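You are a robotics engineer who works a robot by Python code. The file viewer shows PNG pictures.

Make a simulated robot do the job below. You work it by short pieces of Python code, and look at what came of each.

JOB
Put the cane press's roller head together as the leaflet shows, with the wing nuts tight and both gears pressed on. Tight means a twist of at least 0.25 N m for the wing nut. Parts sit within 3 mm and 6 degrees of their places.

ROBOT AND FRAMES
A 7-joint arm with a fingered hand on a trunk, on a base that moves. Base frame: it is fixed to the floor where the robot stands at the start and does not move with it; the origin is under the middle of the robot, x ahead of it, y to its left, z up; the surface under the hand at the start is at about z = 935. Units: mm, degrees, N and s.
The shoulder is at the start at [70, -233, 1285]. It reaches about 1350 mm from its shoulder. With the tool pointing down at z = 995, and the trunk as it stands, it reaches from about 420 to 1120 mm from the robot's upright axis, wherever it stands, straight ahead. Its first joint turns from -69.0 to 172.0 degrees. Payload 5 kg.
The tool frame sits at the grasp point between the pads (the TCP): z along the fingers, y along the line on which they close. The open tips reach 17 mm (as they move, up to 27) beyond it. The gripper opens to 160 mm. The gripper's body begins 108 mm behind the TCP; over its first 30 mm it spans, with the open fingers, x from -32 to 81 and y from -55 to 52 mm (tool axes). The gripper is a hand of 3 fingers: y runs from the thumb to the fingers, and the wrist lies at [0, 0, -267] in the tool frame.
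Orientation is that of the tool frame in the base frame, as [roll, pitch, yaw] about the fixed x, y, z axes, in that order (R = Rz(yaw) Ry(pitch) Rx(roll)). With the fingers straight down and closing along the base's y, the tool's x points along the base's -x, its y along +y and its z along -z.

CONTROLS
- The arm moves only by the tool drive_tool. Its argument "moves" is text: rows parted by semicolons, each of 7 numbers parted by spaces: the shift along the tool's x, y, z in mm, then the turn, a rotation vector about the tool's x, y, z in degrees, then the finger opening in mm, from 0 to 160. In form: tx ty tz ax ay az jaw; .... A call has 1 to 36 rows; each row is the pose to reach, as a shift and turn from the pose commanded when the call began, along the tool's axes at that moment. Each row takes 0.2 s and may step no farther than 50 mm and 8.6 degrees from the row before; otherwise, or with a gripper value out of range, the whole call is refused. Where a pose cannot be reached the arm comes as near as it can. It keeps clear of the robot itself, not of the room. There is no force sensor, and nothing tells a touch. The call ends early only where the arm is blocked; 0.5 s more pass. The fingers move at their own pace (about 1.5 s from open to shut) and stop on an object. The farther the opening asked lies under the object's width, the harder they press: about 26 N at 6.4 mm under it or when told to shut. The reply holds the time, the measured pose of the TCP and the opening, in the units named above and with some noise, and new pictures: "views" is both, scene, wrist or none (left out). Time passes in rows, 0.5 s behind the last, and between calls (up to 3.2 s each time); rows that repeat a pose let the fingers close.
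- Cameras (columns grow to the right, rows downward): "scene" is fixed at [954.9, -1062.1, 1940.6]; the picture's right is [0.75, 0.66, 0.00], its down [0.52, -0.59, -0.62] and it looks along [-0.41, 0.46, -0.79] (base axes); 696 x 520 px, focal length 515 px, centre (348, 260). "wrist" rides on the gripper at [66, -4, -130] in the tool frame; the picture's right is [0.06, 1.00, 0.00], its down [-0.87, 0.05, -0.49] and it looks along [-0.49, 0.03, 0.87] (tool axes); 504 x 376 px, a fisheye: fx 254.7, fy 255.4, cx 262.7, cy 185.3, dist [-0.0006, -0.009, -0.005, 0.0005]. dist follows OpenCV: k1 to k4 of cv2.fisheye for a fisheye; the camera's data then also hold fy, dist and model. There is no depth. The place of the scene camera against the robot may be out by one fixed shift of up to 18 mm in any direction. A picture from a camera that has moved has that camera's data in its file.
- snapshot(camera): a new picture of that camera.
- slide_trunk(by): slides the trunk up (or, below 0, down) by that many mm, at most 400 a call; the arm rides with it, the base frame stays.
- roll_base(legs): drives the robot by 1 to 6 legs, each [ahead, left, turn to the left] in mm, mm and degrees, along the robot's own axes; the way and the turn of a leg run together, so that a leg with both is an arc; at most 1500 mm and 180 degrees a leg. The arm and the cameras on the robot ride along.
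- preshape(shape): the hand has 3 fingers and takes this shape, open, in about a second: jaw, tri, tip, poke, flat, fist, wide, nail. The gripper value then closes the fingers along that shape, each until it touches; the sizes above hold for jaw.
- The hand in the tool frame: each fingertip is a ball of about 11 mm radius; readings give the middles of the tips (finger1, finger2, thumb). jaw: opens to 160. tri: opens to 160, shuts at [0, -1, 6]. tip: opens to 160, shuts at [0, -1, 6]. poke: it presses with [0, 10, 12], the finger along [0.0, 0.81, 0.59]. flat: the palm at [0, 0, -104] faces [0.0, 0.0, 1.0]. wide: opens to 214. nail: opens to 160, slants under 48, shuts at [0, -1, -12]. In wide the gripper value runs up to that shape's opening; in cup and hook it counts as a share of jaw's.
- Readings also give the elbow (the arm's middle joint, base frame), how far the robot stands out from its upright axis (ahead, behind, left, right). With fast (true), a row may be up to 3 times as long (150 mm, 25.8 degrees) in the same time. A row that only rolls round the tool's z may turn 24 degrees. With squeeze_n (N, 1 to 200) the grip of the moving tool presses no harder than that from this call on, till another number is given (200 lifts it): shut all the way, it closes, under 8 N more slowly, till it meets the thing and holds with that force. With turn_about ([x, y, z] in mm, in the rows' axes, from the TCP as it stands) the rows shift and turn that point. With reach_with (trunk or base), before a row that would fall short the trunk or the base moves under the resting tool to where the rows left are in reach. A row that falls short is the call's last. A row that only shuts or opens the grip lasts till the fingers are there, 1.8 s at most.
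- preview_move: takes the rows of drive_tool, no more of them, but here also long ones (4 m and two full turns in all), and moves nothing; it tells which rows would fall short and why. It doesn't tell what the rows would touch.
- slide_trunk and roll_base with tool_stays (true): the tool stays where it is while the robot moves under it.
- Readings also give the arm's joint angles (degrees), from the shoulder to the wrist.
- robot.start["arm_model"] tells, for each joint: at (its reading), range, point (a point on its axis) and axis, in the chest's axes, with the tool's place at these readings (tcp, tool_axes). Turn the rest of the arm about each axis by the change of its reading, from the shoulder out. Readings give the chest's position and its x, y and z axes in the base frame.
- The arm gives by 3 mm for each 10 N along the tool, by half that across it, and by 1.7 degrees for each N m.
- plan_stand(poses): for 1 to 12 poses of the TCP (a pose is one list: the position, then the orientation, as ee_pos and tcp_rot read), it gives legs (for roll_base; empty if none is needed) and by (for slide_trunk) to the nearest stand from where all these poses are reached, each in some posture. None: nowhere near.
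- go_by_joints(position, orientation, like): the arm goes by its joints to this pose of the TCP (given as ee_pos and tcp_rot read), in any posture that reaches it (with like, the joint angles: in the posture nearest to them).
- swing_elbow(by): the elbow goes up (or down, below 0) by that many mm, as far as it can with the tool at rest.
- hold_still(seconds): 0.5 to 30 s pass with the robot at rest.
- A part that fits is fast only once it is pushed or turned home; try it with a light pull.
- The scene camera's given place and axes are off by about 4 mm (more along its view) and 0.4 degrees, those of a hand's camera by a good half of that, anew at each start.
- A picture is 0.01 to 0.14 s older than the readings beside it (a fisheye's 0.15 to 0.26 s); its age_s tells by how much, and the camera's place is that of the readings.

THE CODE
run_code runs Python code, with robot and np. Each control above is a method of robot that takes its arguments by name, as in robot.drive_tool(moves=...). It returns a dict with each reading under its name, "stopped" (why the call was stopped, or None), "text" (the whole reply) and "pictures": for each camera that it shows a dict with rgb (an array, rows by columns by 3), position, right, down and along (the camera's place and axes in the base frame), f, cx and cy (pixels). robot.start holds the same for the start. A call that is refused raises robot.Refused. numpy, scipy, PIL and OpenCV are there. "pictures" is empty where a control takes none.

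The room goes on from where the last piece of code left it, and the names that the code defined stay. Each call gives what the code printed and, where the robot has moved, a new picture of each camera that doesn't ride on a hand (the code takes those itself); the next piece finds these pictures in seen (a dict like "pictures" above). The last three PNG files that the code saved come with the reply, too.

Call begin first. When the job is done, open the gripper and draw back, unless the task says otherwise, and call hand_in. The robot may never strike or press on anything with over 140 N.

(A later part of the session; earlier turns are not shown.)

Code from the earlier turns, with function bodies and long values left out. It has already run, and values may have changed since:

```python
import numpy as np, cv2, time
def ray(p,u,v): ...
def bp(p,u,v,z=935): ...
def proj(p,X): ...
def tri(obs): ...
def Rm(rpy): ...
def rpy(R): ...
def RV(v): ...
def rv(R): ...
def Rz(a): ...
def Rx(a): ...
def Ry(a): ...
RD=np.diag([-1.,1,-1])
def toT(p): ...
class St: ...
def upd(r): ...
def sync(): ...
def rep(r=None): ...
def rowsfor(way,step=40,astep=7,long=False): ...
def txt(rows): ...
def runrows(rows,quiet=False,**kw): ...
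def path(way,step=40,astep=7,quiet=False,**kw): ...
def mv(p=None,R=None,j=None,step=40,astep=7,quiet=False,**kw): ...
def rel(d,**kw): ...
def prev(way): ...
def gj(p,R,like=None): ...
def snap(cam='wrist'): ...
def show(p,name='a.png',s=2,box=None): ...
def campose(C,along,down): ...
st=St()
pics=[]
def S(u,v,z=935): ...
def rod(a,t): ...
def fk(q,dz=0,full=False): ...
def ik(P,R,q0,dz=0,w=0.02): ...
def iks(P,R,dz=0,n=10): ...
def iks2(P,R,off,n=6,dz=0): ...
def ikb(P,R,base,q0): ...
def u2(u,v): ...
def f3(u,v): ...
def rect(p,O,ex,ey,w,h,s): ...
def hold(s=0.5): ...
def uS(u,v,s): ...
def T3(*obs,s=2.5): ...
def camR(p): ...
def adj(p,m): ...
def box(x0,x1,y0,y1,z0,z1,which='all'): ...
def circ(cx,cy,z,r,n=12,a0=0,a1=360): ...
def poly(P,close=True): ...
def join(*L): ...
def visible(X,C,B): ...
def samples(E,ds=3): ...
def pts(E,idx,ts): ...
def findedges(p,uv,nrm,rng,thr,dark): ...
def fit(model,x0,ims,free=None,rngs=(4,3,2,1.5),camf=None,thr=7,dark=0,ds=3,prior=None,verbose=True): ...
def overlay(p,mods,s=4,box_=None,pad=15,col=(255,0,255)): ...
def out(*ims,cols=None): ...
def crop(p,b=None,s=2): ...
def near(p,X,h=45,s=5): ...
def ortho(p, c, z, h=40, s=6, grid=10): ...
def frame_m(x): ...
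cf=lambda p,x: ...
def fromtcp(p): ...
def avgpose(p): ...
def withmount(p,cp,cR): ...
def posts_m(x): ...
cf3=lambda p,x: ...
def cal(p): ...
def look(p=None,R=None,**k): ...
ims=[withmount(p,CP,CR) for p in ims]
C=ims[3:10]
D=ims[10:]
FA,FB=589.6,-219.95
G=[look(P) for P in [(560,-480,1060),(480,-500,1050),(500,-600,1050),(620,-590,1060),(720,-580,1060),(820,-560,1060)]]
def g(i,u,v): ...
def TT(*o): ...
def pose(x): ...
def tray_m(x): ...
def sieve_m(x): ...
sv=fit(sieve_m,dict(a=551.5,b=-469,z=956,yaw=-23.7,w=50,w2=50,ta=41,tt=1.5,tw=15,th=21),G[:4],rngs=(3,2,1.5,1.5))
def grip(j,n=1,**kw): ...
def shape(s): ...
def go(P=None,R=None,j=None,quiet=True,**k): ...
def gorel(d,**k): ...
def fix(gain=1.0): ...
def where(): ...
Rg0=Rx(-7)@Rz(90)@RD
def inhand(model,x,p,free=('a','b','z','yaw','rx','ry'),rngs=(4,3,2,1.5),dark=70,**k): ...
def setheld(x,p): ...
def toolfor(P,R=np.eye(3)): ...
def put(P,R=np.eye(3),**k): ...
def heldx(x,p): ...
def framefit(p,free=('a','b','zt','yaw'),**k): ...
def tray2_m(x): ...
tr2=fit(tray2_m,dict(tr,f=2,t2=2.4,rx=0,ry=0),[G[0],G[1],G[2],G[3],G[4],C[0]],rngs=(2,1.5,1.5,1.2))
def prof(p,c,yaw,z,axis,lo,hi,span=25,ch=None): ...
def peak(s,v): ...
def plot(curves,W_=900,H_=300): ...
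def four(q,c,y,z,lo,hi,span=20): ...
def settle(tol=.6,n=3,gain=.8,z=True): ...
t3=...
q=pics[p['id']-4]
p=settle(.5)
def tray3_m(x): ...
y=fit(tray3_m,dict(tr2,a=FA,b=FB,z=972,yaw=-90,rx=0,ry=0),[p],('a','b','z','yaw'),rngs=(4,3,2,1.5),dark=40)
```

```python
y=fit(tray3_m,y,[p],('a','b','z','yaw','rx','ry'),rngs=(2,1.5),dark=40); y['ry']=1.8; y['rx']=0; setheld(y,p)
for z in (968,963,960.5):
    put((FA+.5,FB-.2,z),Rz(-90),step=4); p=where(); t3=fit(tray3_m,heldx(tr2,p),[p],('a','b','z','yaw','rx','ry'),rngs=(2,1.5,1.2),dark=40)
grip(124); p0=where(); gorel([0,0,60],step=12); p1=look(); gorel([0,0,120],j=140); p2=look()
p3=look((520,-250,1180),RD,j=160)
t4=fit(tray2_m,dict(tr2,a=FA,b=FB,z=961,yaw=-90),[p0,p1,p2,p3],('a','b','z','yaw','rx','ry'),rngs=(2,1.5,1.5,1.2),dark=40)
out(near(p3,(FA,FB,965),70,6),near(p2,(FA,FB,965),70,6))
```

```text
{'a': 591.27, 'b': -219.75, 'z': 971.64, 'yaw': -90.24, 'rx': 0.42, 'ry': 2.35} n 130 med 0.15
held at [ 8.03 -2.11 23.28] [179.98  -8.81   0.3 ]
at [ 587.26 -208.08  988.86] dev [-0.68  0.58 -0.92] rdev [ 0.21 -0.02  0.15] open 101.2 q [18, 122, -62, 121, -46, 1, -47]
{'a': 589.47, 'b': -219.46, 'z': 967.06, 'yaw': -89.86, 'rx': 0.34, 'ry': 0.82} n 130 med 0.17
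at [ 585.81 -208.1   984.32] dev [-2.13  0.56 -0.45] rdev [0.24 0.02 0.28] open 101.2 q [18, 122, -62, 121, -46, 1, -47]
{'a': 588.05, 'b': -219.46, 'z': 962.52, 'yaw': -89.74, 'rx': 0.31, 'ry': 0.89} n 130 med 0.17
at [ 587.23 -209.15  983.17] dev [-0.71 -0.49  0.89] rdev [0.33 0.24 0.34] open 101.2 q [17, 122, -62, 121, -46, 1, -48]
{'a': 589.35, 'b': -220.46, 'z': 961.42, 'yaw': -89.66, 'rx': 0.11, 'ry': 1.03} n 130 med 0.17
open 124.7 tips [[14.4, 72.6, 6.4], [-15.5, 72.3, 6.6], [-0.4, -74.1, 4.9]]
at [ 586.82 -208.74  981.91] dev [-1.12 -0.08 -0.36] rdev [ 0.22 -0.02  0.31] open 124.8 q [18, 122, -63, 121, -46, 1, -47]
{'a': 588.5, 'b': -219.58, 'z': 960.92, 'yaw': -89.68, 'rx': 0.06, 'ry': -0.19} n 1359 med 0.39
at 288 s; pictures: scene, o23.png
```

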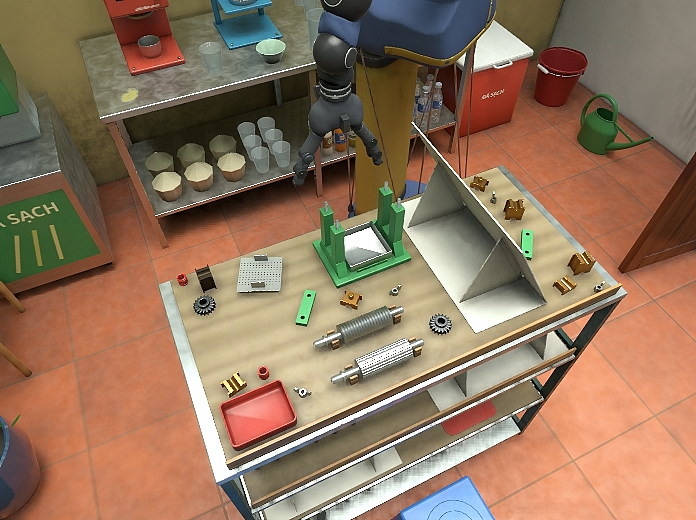

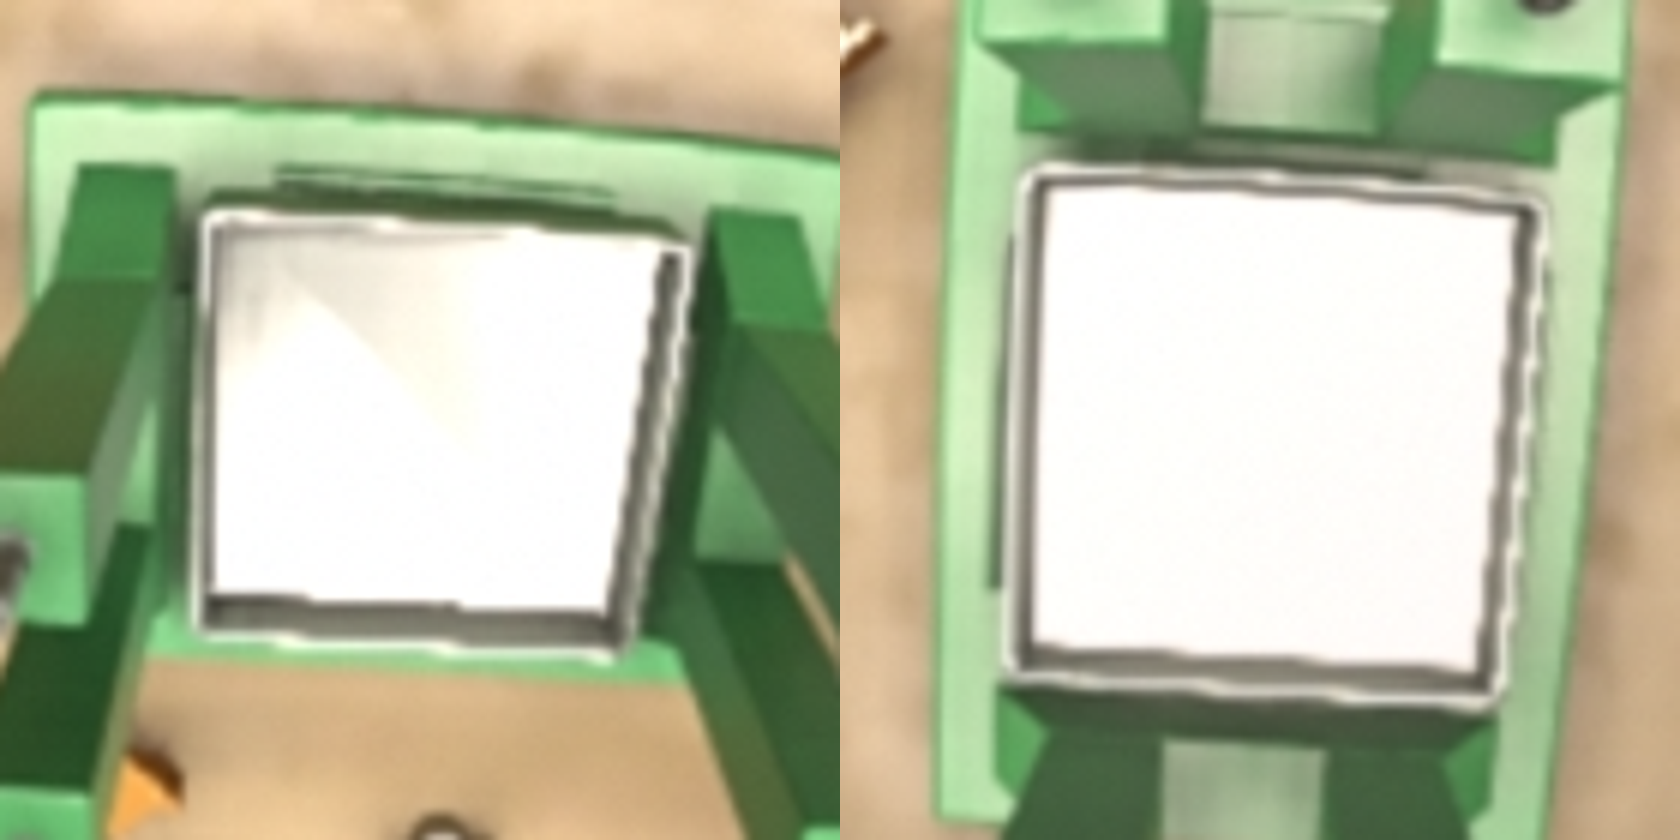

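```python
Rg1=Rx(-3)@Rz(90)@RD; Rt=Rz(sv['yaw'])
def gpose(x,h,Rg,dx=(0,0)):
    Rt=Rz(x['yaw']); return np.array([x['a'],x['b'],x['z']])+Rt@(np.array([dx[0],dx[1],h])-Rg@[0,-.8,5.8]),Rt@Rg
P,R=gpose(sv,15,Rg1)
go((552,-400,1185),R,110); go((P[0],P[1],1185)); go(P+[0,0,35],step=30); p=settle()
sv2=fit(sieve_m,sv,G[:4]+[p],rngs=(2,1.5,1.5),dark=60); y=fit(sieve_m,sv2,[p],('a','b','yaw'),rngs=(2,1.5,1.5),dark=60)
out(overlay(p,[sieve_m(y)],2.5,(0,0,504,376)))
```

```text
settled 2 at [ 552.48 -468.62 1012.86] dev [0.79 0.13 1.15] rdev [ 0.19  0.2  -0.02] off [-1.36  0.91  1.67] open 110.0
{'a': 552.3, 'b': -469.18, 'z': 956.12, 'yaw': -23.87, 'w': 50.1, 'w2': 51.41, 'ta': 40.52, 'tt': 0.98, 'tw': 15.65, 'th': 19.05} n 924 med 0.32
{'a': 552.47, 'b': -468.47, 'yaw': -23.91} n 213 med 0.33
at 296 s; pictures: scene, o24.png
```

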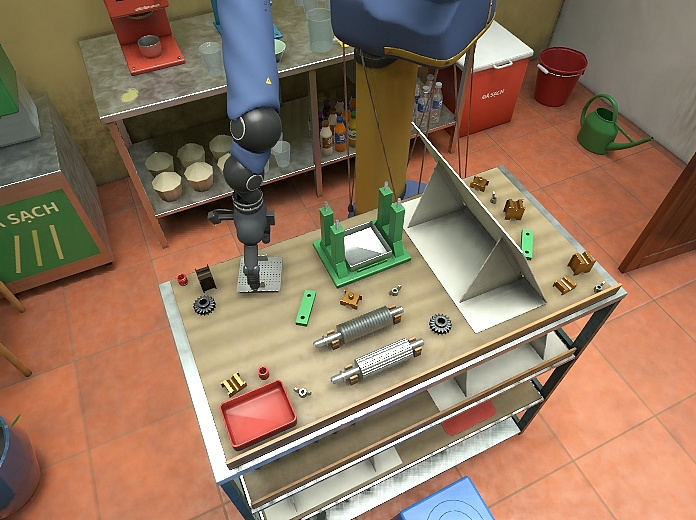

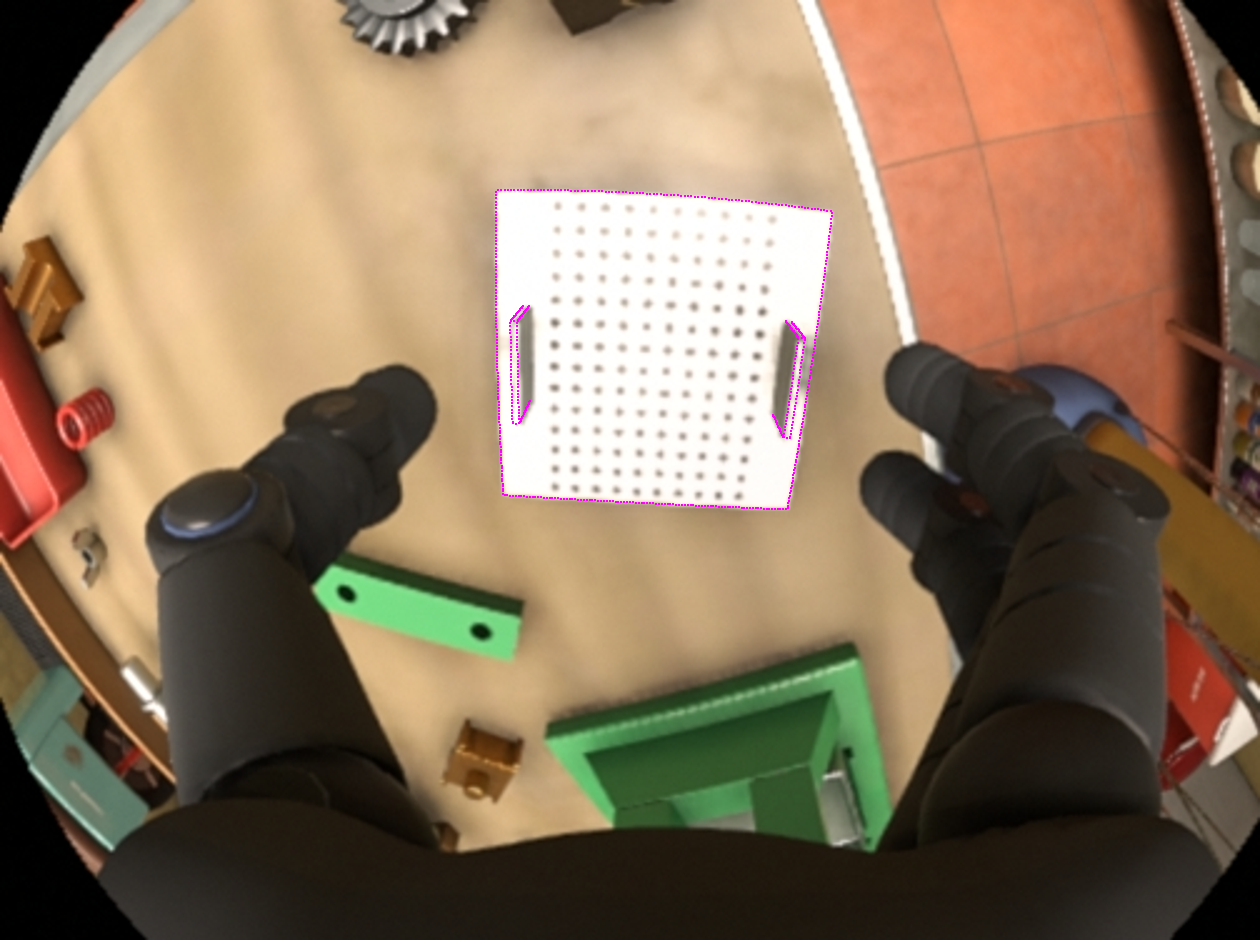

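```python
sv=sv2; P,R=gpose(sv,15,Rg1); go(P,R,100,step=10); settle()
grip(0,squeeze_n=12); p=where(); gorel([0,0,20],step=6); p=where()
y=inhand(sieve_m,dict(sv,z=976),p,rngs=(3,2,1.5))
out(overlay(p,[sieve_m(y)],4,(120,30,420,270)))
```

```text
settled 1 at [ 552.28 -469.08  977.65] dev [ 0.6  -0.51  0.74] rdev [0.18 0.19 0.09] off [-1.71  1.66  2.18] open 98.5
open 76.3 tips [[14.7, 47.4, 6.3], [-15.0, 48.5, 5.9], [-0.3, -50.6, 4.9]]
at [ 552.2  -469.02  977.19] dev [ 0.51 -0.44  0.27] rdev [0.29 0.3  0.03] open 76.3 q [31, 123, -88, 95, -38, 22, -51]
at [ 552.49 -468.81  997.95] dev [ 0.81 -0.23  1.04] rdev [ 0.06 -0.15  0.09] open 76.3 q [30, 125, -87, 96, -39, 22, -51]
{'a': 553.76, 'b': -468.92, 'z': 976.04, 'yaw': -23.87, 'rx': -0.4, 'ry': -0.94} n 167 med 0.2
at 303 s; pictures: scene, o25.png
```

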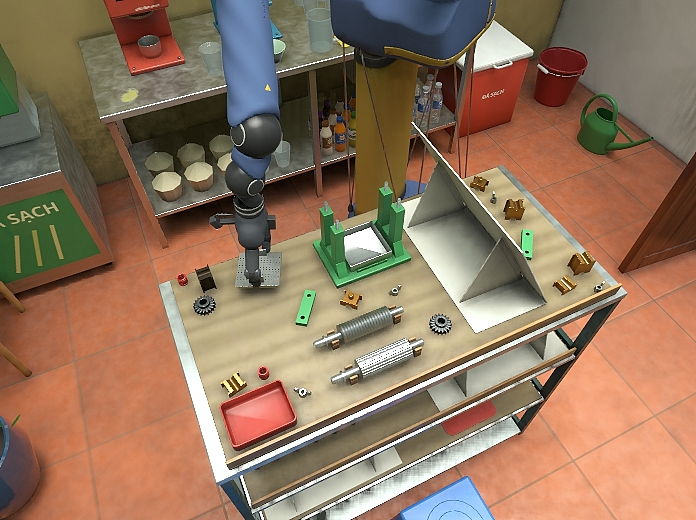

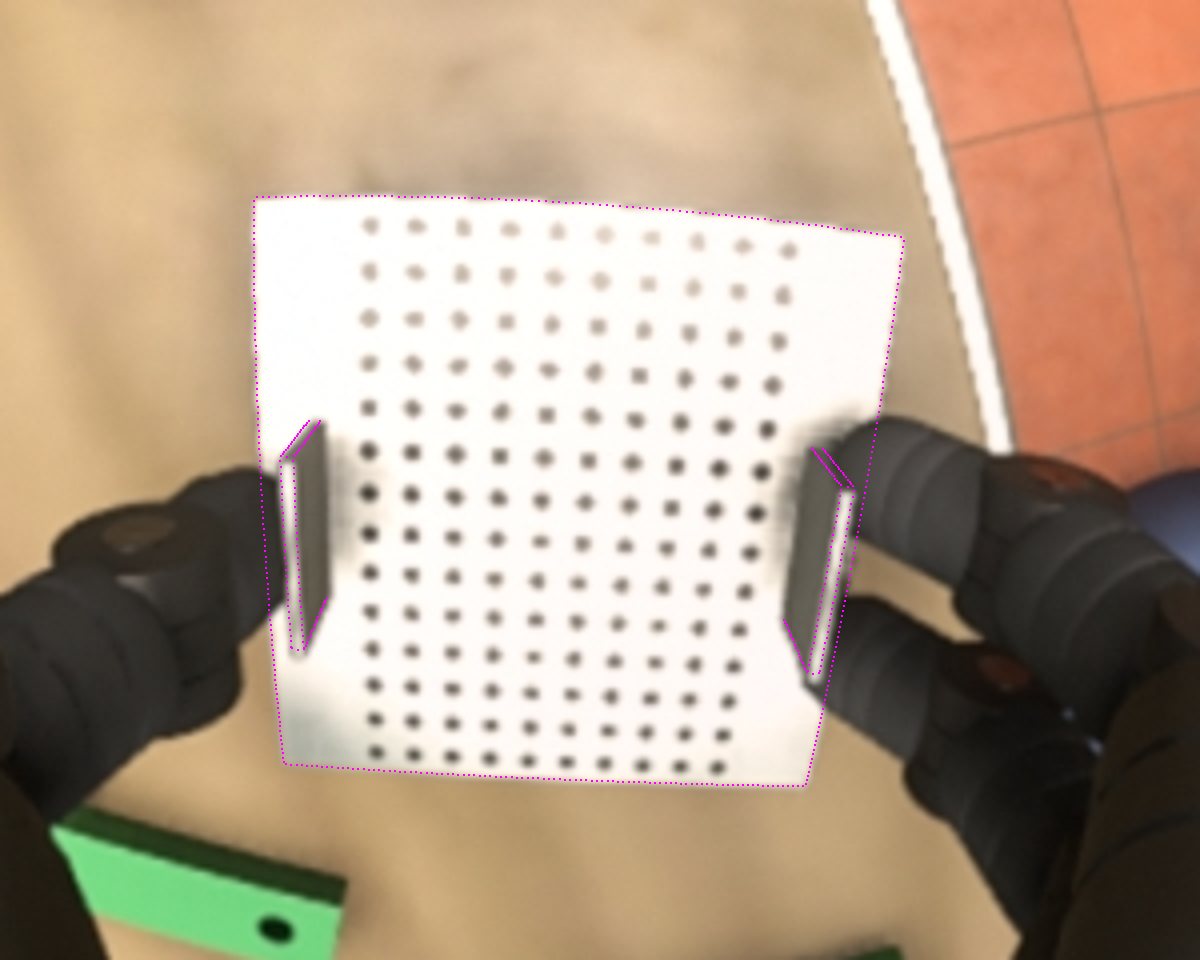

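```python
y['rx']*=.5; y['ry']*=.5; setheld(y,p)
put((553,-469,1160),Rz(-20)); put((FA,FB,1160)); s1=snap('scene'); put((FA,FB,1060),step=25); settle(1); put((588.8,-219.7,1000),step=15); p=settle(.5)
y=inhand(sieve_m,heldx(sv,p),p,rngs=(2,1.5)); framefit(p,('a','b','yaw'))
out(overlay(p,[sieve_m(y)],3.5,(130,20,410,280)),crop(s1,(310,140,430,260),8))
```

```text
held at [-1.51 -1.16 21.87] [-177.32    0.35  -89.89]
settled 1 at [ 588.24 -220.37 1082.24] dev [-0.34  0.06  0.32] rdev [-0.18  0.03 -0.01] off [-0.5   0.89  0.45] open 76.2
settled 2 at [ 588.44 -219.82 1022.29] dev [0.67 0.36 0.37] rdev [ 0.23 -0.11  0.04] off [-0.85  1.69  2.15] open 76.2
{'a': 589.6, 'b': -219.19, 'z': 1000.19, 'yaw': 0.06, 'rx': 0.14, 'ry': -0.71} n 138 med 0.22
{'a': 589.85, 'b': -220.02, 'yaw': -0.03} n 303 med 0.22
at 314 s; pictures: scene, o26.png
```

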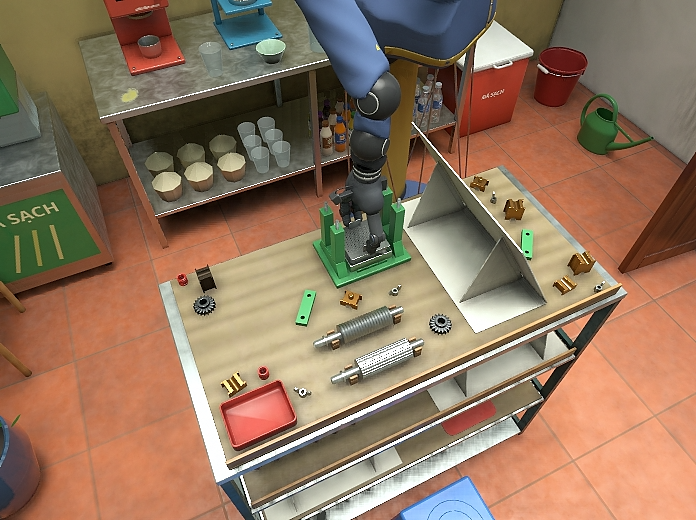

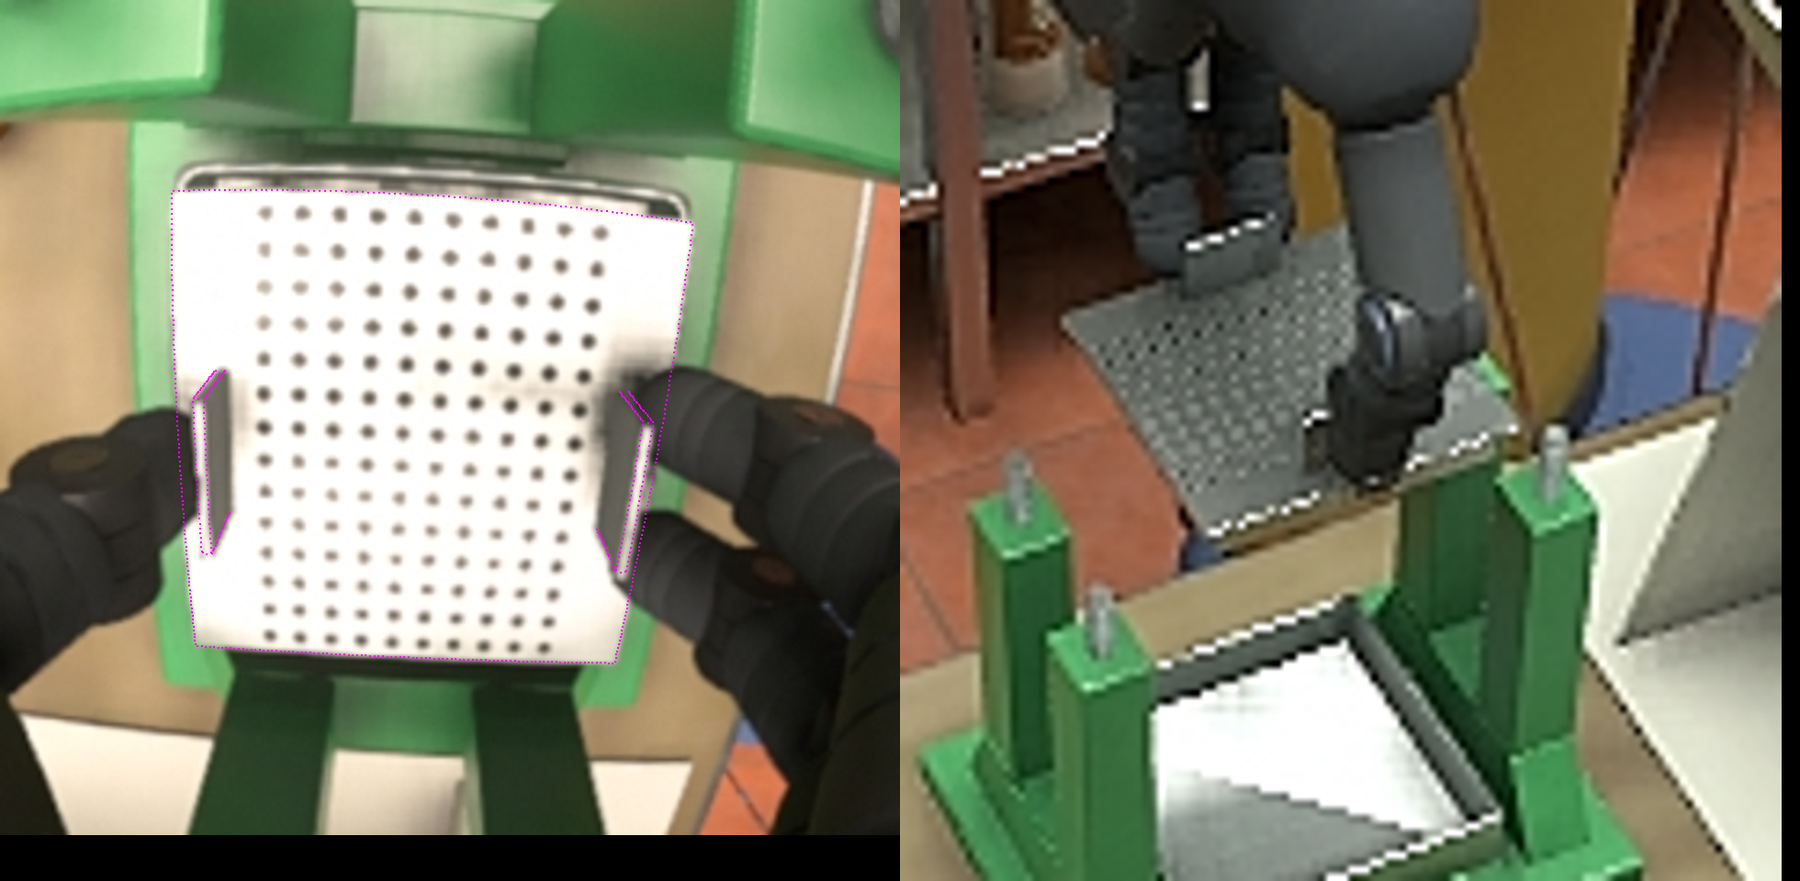

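```python
for z in (990,984,980,977,975):
    put((588.2,-220.1,z),step=4); p=where(); y=inhand(sieve_m,heldx(sv,p),p,rngs=(2,1.5))
    if p['T'][0][2]-st.gp[2]>2.2: break
out(overlay(p,[sieve_m(y)],3.5,(130,20,410,280)),crop(snap('scene'),(320,190,420,290),9))
```

```text
at [ 587.38 -221.08 1012.2 ] dev [ 0.2  -0.49  0.28] rdev [ 0.26 -0.12  0.04] open 76.2 q [23, 125, -66, 119, -44, 10, -52]
{'a': 588.44, 'b': -220.62, 'z': 990.34, 'yaw': 0.01, 'rx': -0.21, 'ry': -0.13} n 134 med 0.29
at [ 586.68 -220.6  1005.69] dev [-0.5  -0.02 -0.23] rdev [ 0.23 -0.12  0.03] open 76.2 q [23, 124, -67, 118, -43, 9, -52]
{'a': 587.89, 'b': -220.17, 'z': 983.78, 'yaw': 0.09, 'rx': -0.05, 'ry': -0.79} n 158 med 0.16
at [ 587.42 -221.5  1001.62] dev [ 0.24 -0.92 -0.3 ] rdev [ 0.28 -0.06  0.01] open 76.4 q [22, 124, -67, 118, -43, 9, -52]
{'a': 588.64, 'b': -220.91, 'z': 979.71, 'yaw': 0.15, 'rx': -0.2, 'ry': -0.54} n 107 med 0.16
at [ 586.84 -220.89 1001.02] dev [-0.33 -0.31  2.1 ] rdev [ 0.4  -0.26  0.02] open 76.2 q [23, 124, -67, 118, -43, 9, -52]
{'a': 588.51, 'b': -220.2, 'z': 979.21, 'yaw': 0.18, 'rx': 0.43, 'ry': -0.62} n 107 med 0.16
at [ 587.79 -221.29 1000.26] dev [ 0.61 -0.71  3.34] rdev [ 0.45 -0.02 -0.05] open 76.1 q [22, 124, -67, 118, -43, 9, -52]
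{'a': 589.63, 'b': -220.44, 'z': 978.6, 'yaw': -0.03, 'rx': 1.56, 'ry': -0.59} n 112 med 0.21
at 321 s; pictures: scene, o27.png
```

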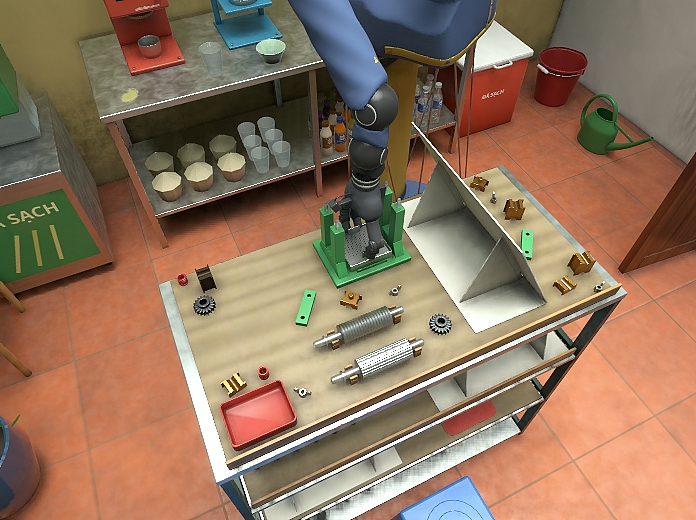

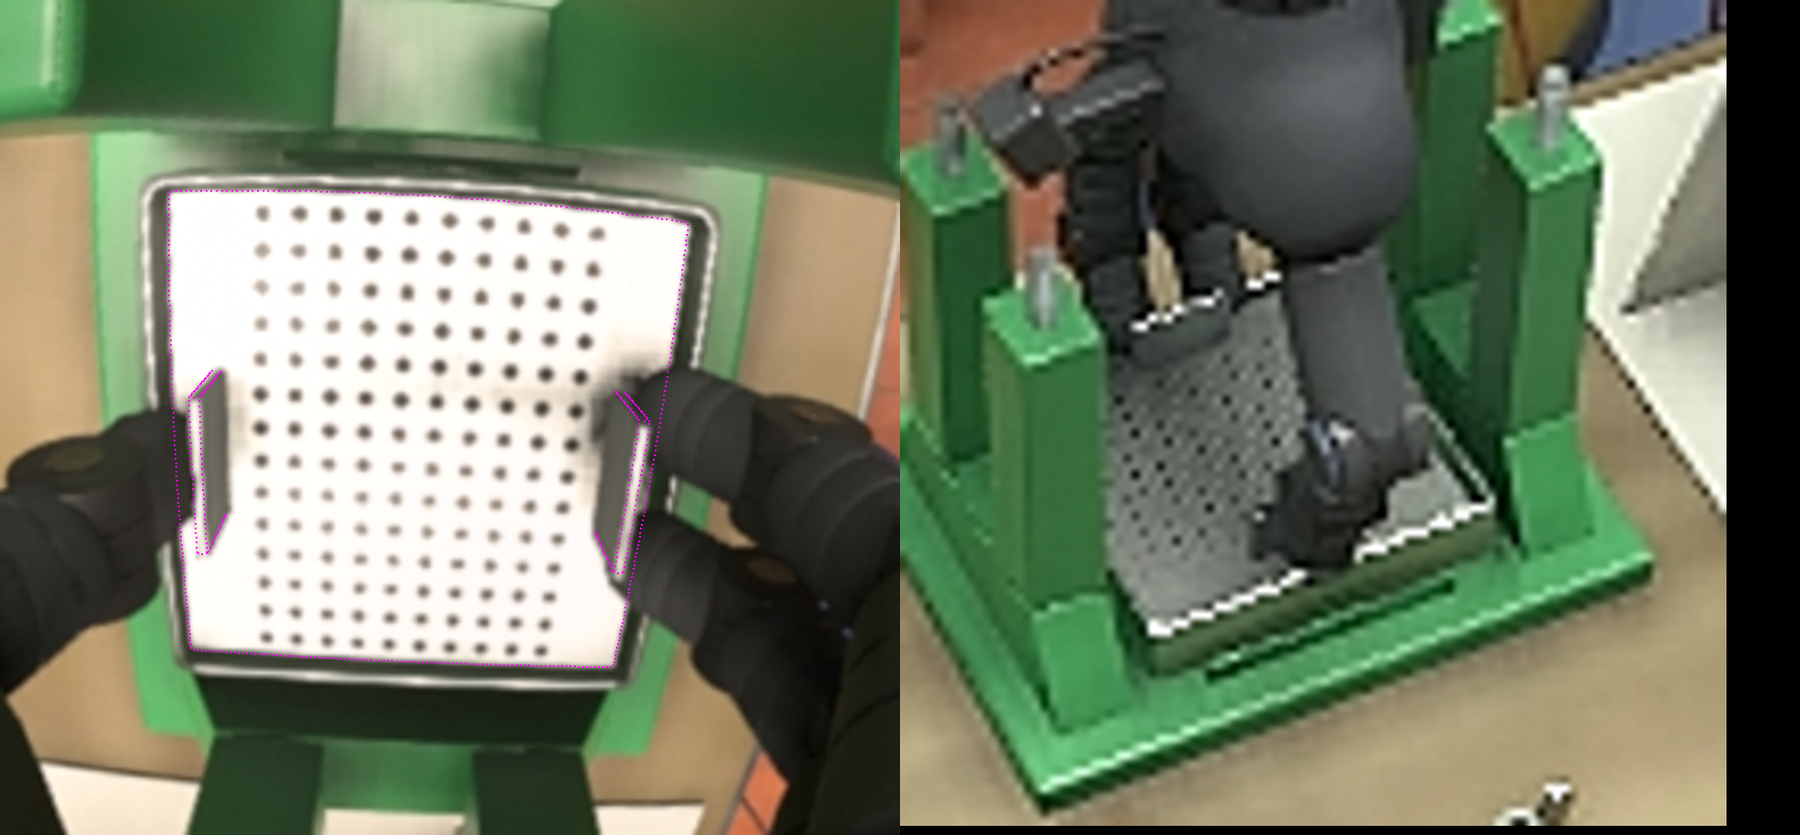

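```python
put((588.7,-219.8,980),step=4); where(); grip(92); gorel([0,0,25],step=8); p0=look(); gorel([0,0,60],j=120,step=20); p1=look(); gorel([0,0,90],j=160); p2=look()
p3=look((520,-250,1180),RD,j=160)
y=fit(sieve_m,dict(sv,a=FA,b=FB,z=975,yaw=0,rx=0,ry=0),[p0,p1,p2,p3],('a','b','z','yaw','rx','ry'),rngs=(3,2,1.5,1.2),dark=40)
out(overlay(p3,[sieve_m(y)],7),overlay(p1,[sieve_m(y)],5))
```

```text
at [ 587.77 -221.03 1001.64] dev [ 0.1  -0.75 -0.28] rdev [ 0.33 -0.1   0.02] open 76.5 q [22, 124, -67, 118, -43, 9, -52]
open 94.8 tips [[15.6, 56.2, 5.7], [-14.1, 62.3, 5.6], [0.8, -57.6, 5.4]]
{'a': 590.61, 'b': -219.89, 'z': 976.29, 'yaw': -0.22, 'rx': -0.45, 'ry': 0.18} n 757 med 0.4
at 332 s; pictures: scene, o28.png
```

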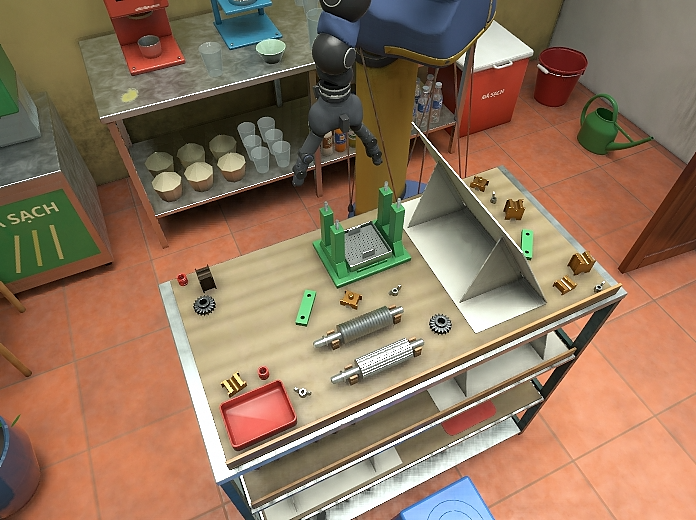

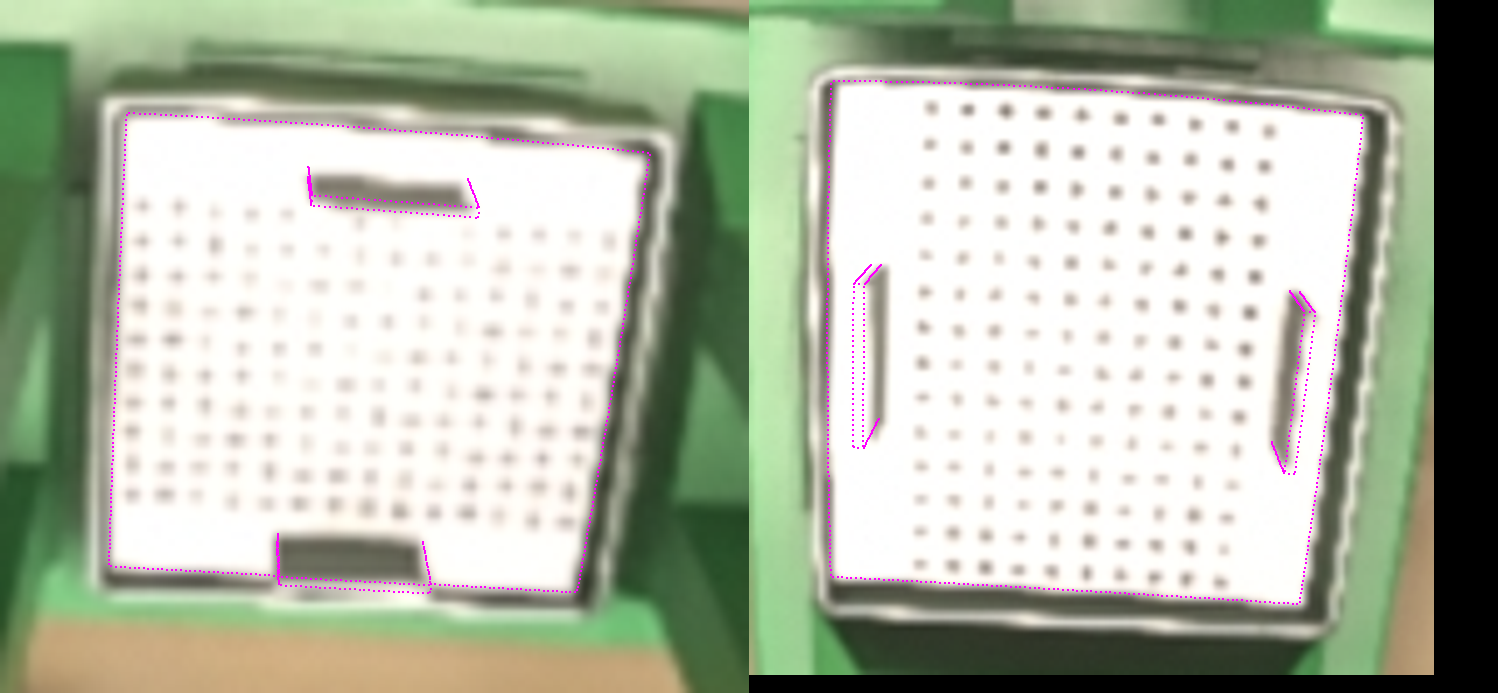

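```python
mv((700,-520,1180),RD,quiet=True)
B1=[]
for P,R in [((800,-615,1010),RD),((735,-615,1005),RD),((795,-600,1010),Rz(80)@RD),((780,-560,1010),Rz(-70)@RD)]:
    mv((st.cp[0],st.cp[1],1040),quiet=True); mv((P[0],P[1],1040),R,quiet=True); B1.append(look(P,R)); rep()
out(*[near(p,(797,-617,955),40,10) for p in B1],cols=2)
out(*[ortho(p,(797,-617),965,35,10) for p in B1],cols=2)
```

```text
t 341.8 p [ 799.99 -612.83 1013.3 ] err [-0.01  2.17  3.3 ] rerr [0.2 0.1 0.1] open 160.0 q [-37, 102, -34, 33, -40, 60, 6] stop None
t 346.2 p [ 737.15 -615.95 1009.2 ] err [ 2.15 -0.95  4.2 ] rerr [ 0.4  0.4 -0.1] open 160.0 q [5, 95, -45, 29, -73, 37, -26] stop None
t 351.0 p [ 794.18 -597.58 1011.3 ] err [-0.82  2.42  1.3 ] rerr [ 0.13  0.18 -0.2 ] open 160.0 q [-27, 104, -45, 41, -32, 57, -66] stop None
t 358.9 p [ 780.48 -558.16 1012.6 ] err [0.48 1.84 2.6 ] rerr [ 0.15  0.48 -0.2 ] open 160.0 q [2, 99, -43, 41, -68, 35, 57] stop None
at 359 s; pictures: scene, o29.png, o30.png
```

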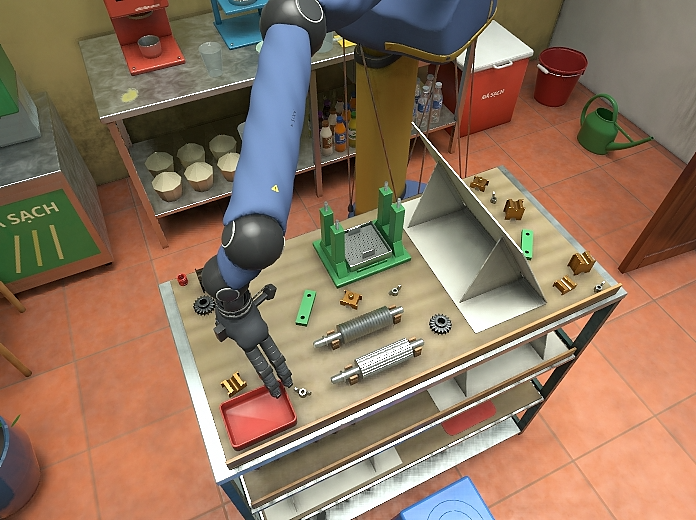

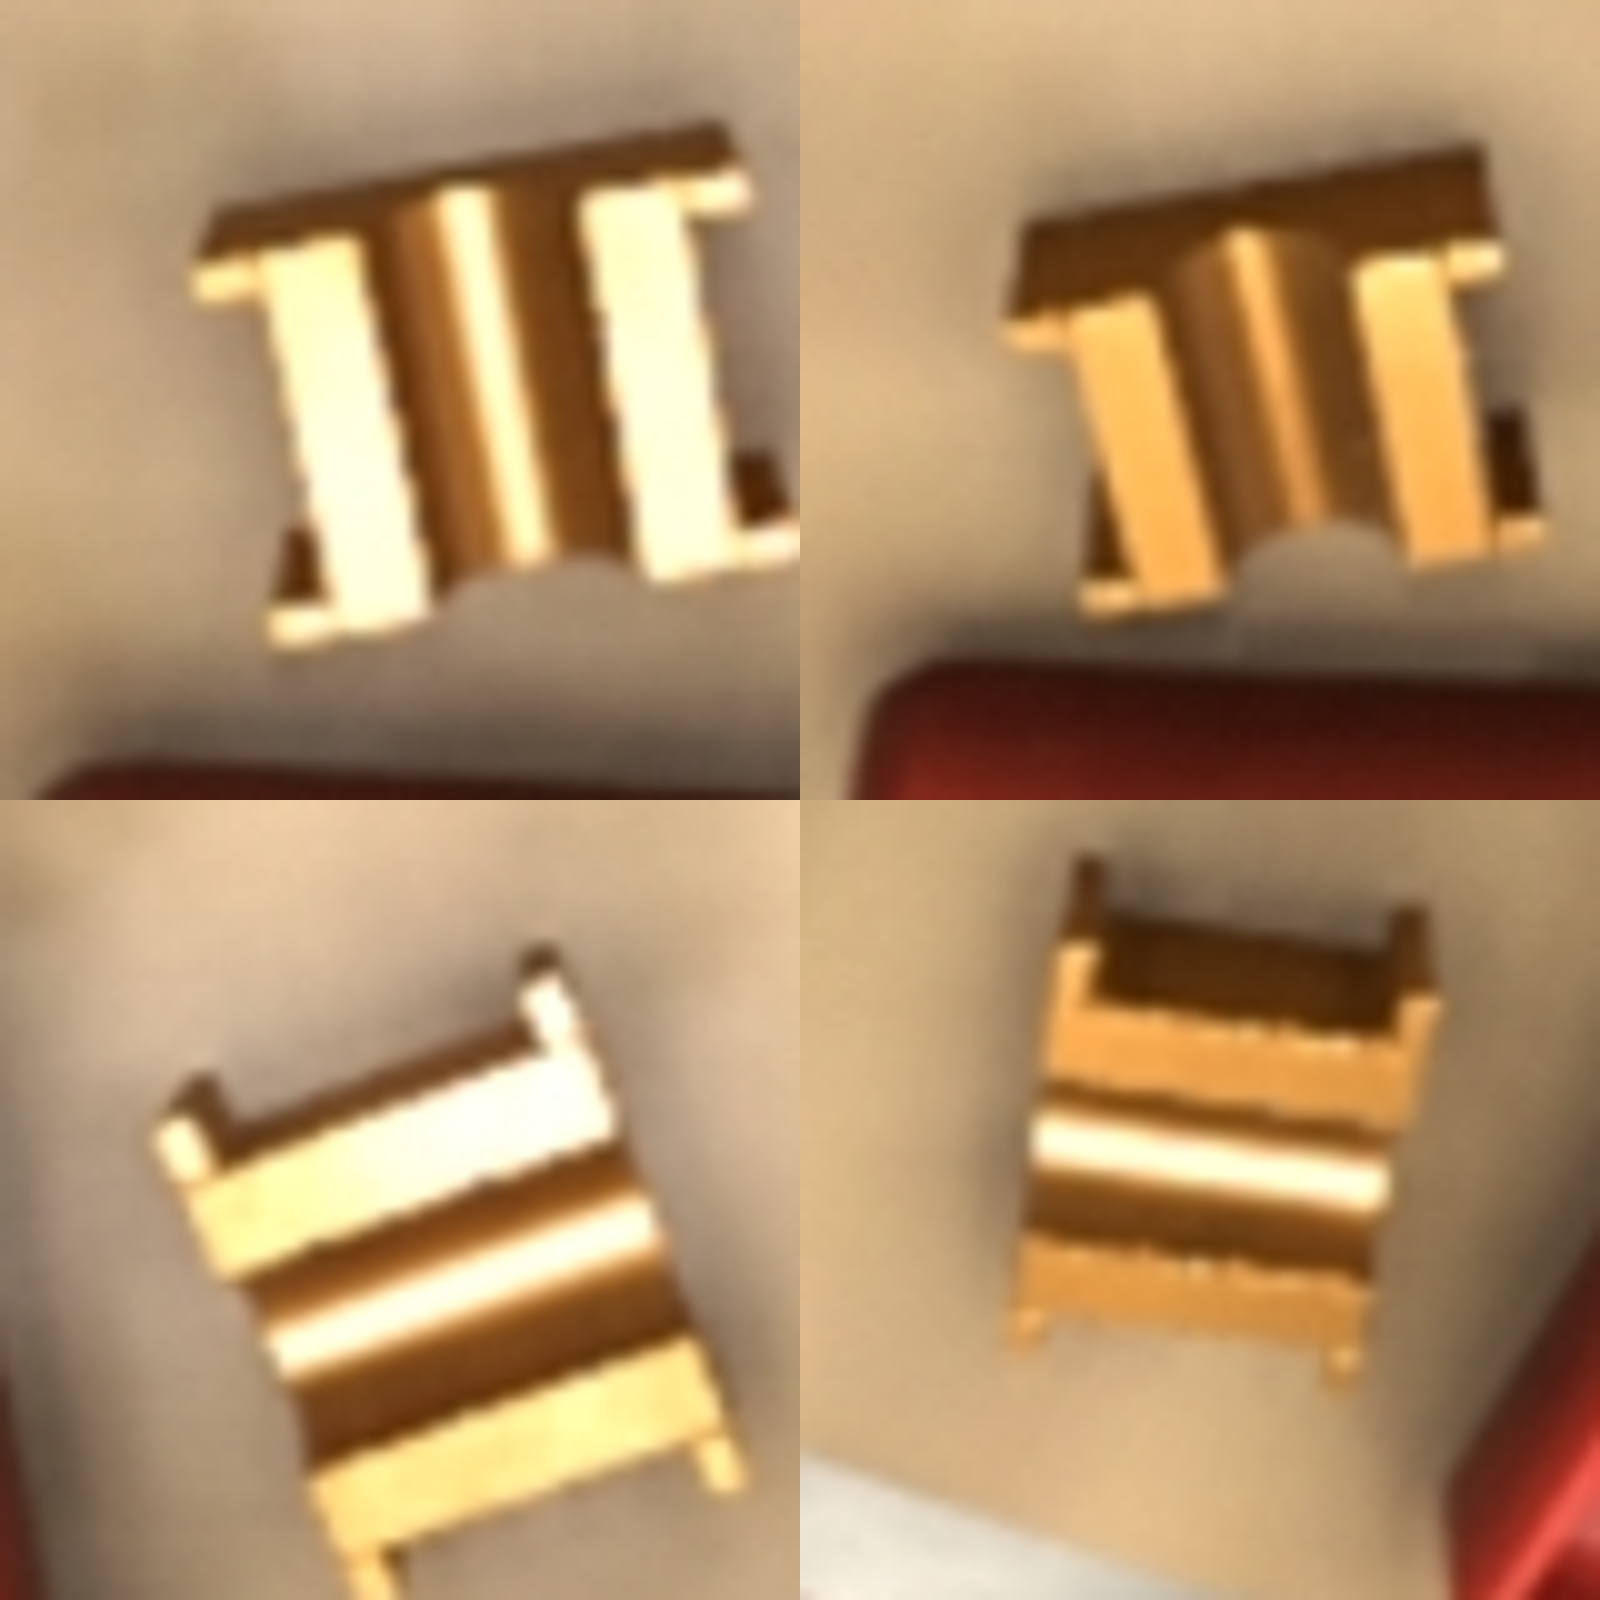

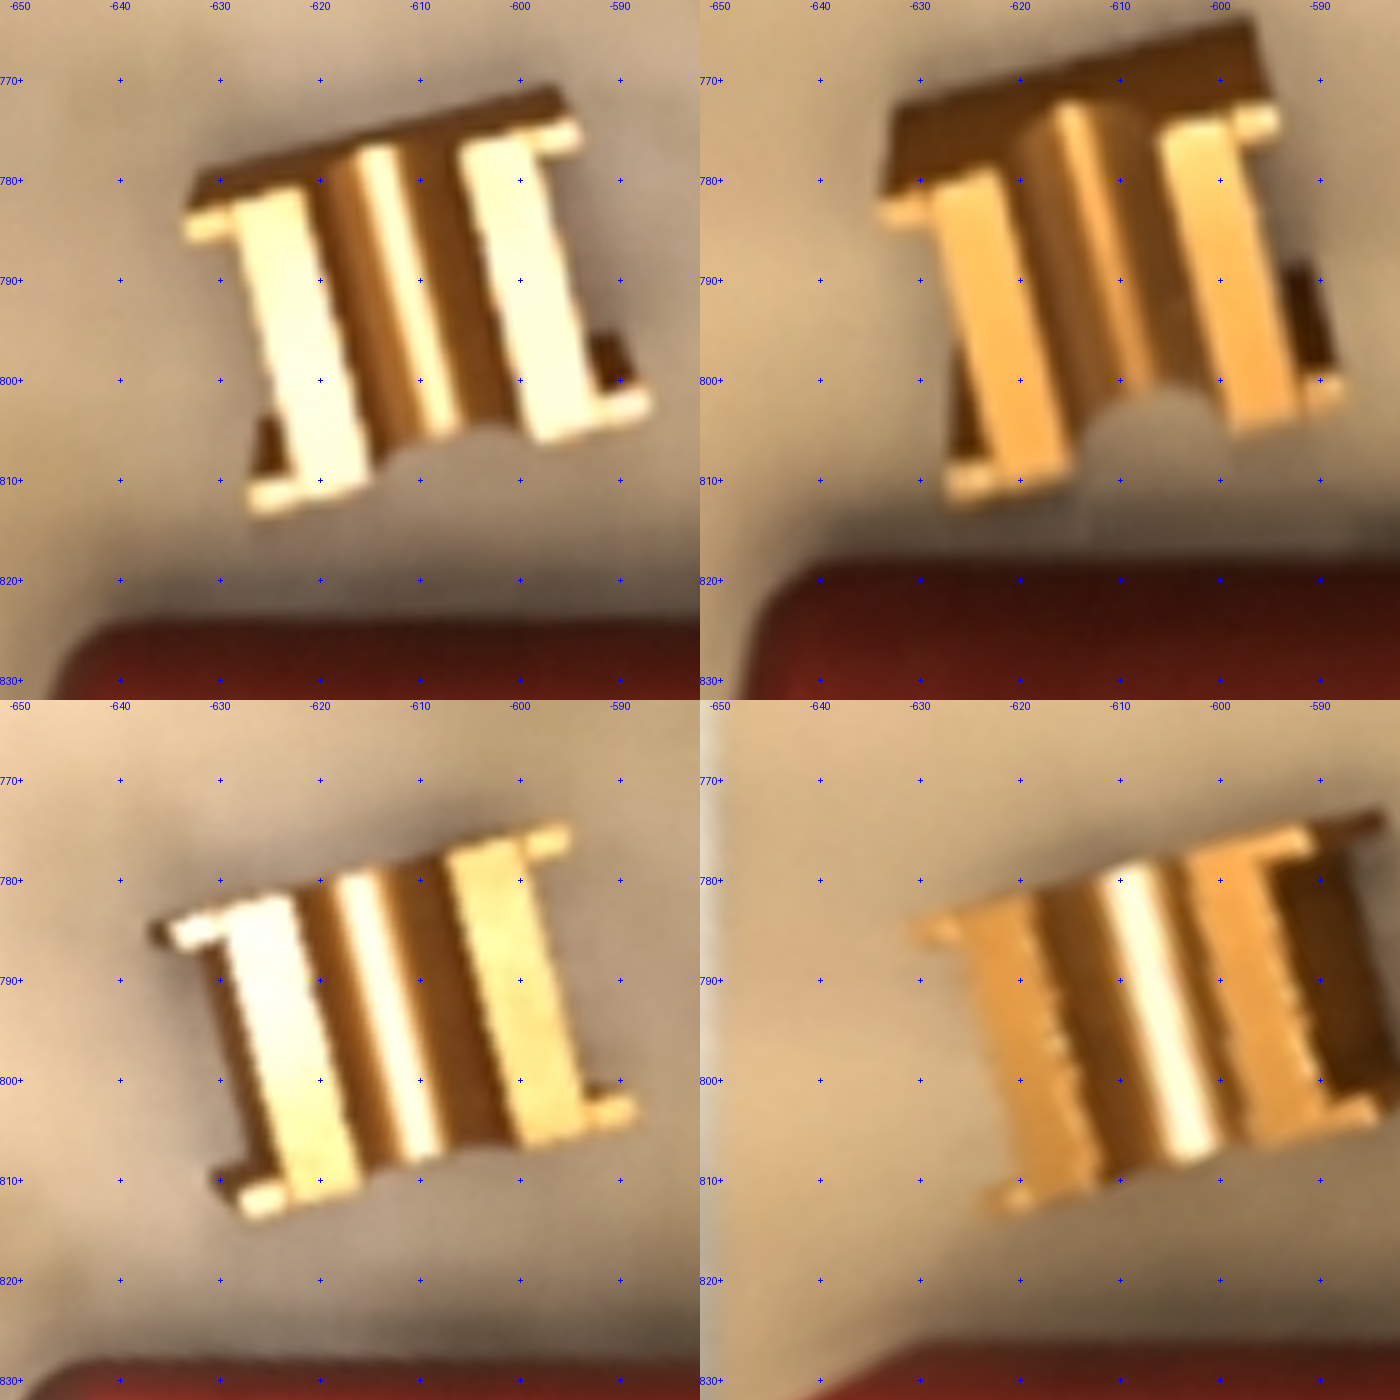

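```python
def block_m(x):
    w,l,f,g,h,r=x['w'],x['l'],x['f'],x['g'],x['h'],x['r'];kind=x.get('kind','low');E=[];B=[]
    def outline(z,groove):
        o=[]
        for sx in(-1,1):
            o+=[((sx*w,-g,z),(sx*w,g,z))]
            for sy in(-1,1):
                o+=[((sx*w,sy*g,z),(sx*f,sy*g,z)),((sx*f,sy*g,z),(sx*f,sy*l,z)),((sx*f,sy*l,z),(sx*(r if groove else 0),sy*l,z))]
            if groove: o+=[((sx*r,-l,z),(sx*r,l,z))]
        return o
    E+=outline(h,kind!='top')+[e for e in outline(0,kind!='low') if not(abs(abs(e[0][0])-r)<1e-9 and abs(e[1][0])==abs(e[0][0]))]
    for sx in(-1,1):
        for sy in(-1,1):
            E+=[((sx*f,sy*l,0),(sx*f,sy*l,h)),((sx*f,sy*g,0),(sx*f,sy*g,h))];B.append((sx*w,sx*f,sy*g,sy*l,0,h))
        B.append((sx*r,sx*w,-l,l,0,h))
    B.append((-r,r,-l,l,0 if kind=='low' else r,h if kind=='top' else h-r))
    if kind=='top':
        E+=circ(0,0,h+x['ph'],x['pr'],8)[0];q=x['pr']*.8;B.append((-q,q,-q,q,h,h+x['ph']))
    return (*join((E,B)),*pose(x))
lb=fit(block_m,dict(a=794,b=-610.5,z=943,yaw=13-90,w=15.5,l=16,f=21,g=13,h=16.5,r=8.5,kind='low'),B1,('a','b','z','yaw','w','l','f','g','h','r'),rngs=(3,2,1.5,1.5),ds=1.5)
out(*[overlay(p,[block_m(lb)],9,pad=10) for p in B1],cols=2)
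def sill_m(x):
    L=[box(-17,17,sb*x['bi'],sb*x['bo'],960,x['zs'],'none') for sb in(-1,1)]
    E=[((-16,sb*b,x['zs']),(16,sb*b,x['zs'])) for sb in(-1,1) for b in (x['bi'],x['bo'])]
    L+=[box(sa*17,sa*42,sb*63,sb*87,960,1101,'none') for sa in(-1,1) for sb in(-1,1)]
    return (*join((E,[]),*L),Rz(0),np.array([FA,FB,0]))
sl=fit(sill_m,dict(zs=1001,bi=63.4,bo=86.5),ims,rngs=(4,3,2,1.5),ds=2)
out(*[overlay(p,[sill_m(sl)],5,pad=30) for p in (D[0],D[1],C[0])])
```

```text
{'a': 794.73, 'b': -610.3, 'z': 944.14, 'yaw': -76.09, 'w': 15.87, 'l': 15.7, 'f': 20.67, 'g': 12.72, 'h': 16.99, 'r': 8.23} n 873 med 0.18
{'zs': 993.47, 'bi': 63.19, 'bo': 86.59} n 531 med 0.26
at 359 s; pictures: o31.png, o32.png
```

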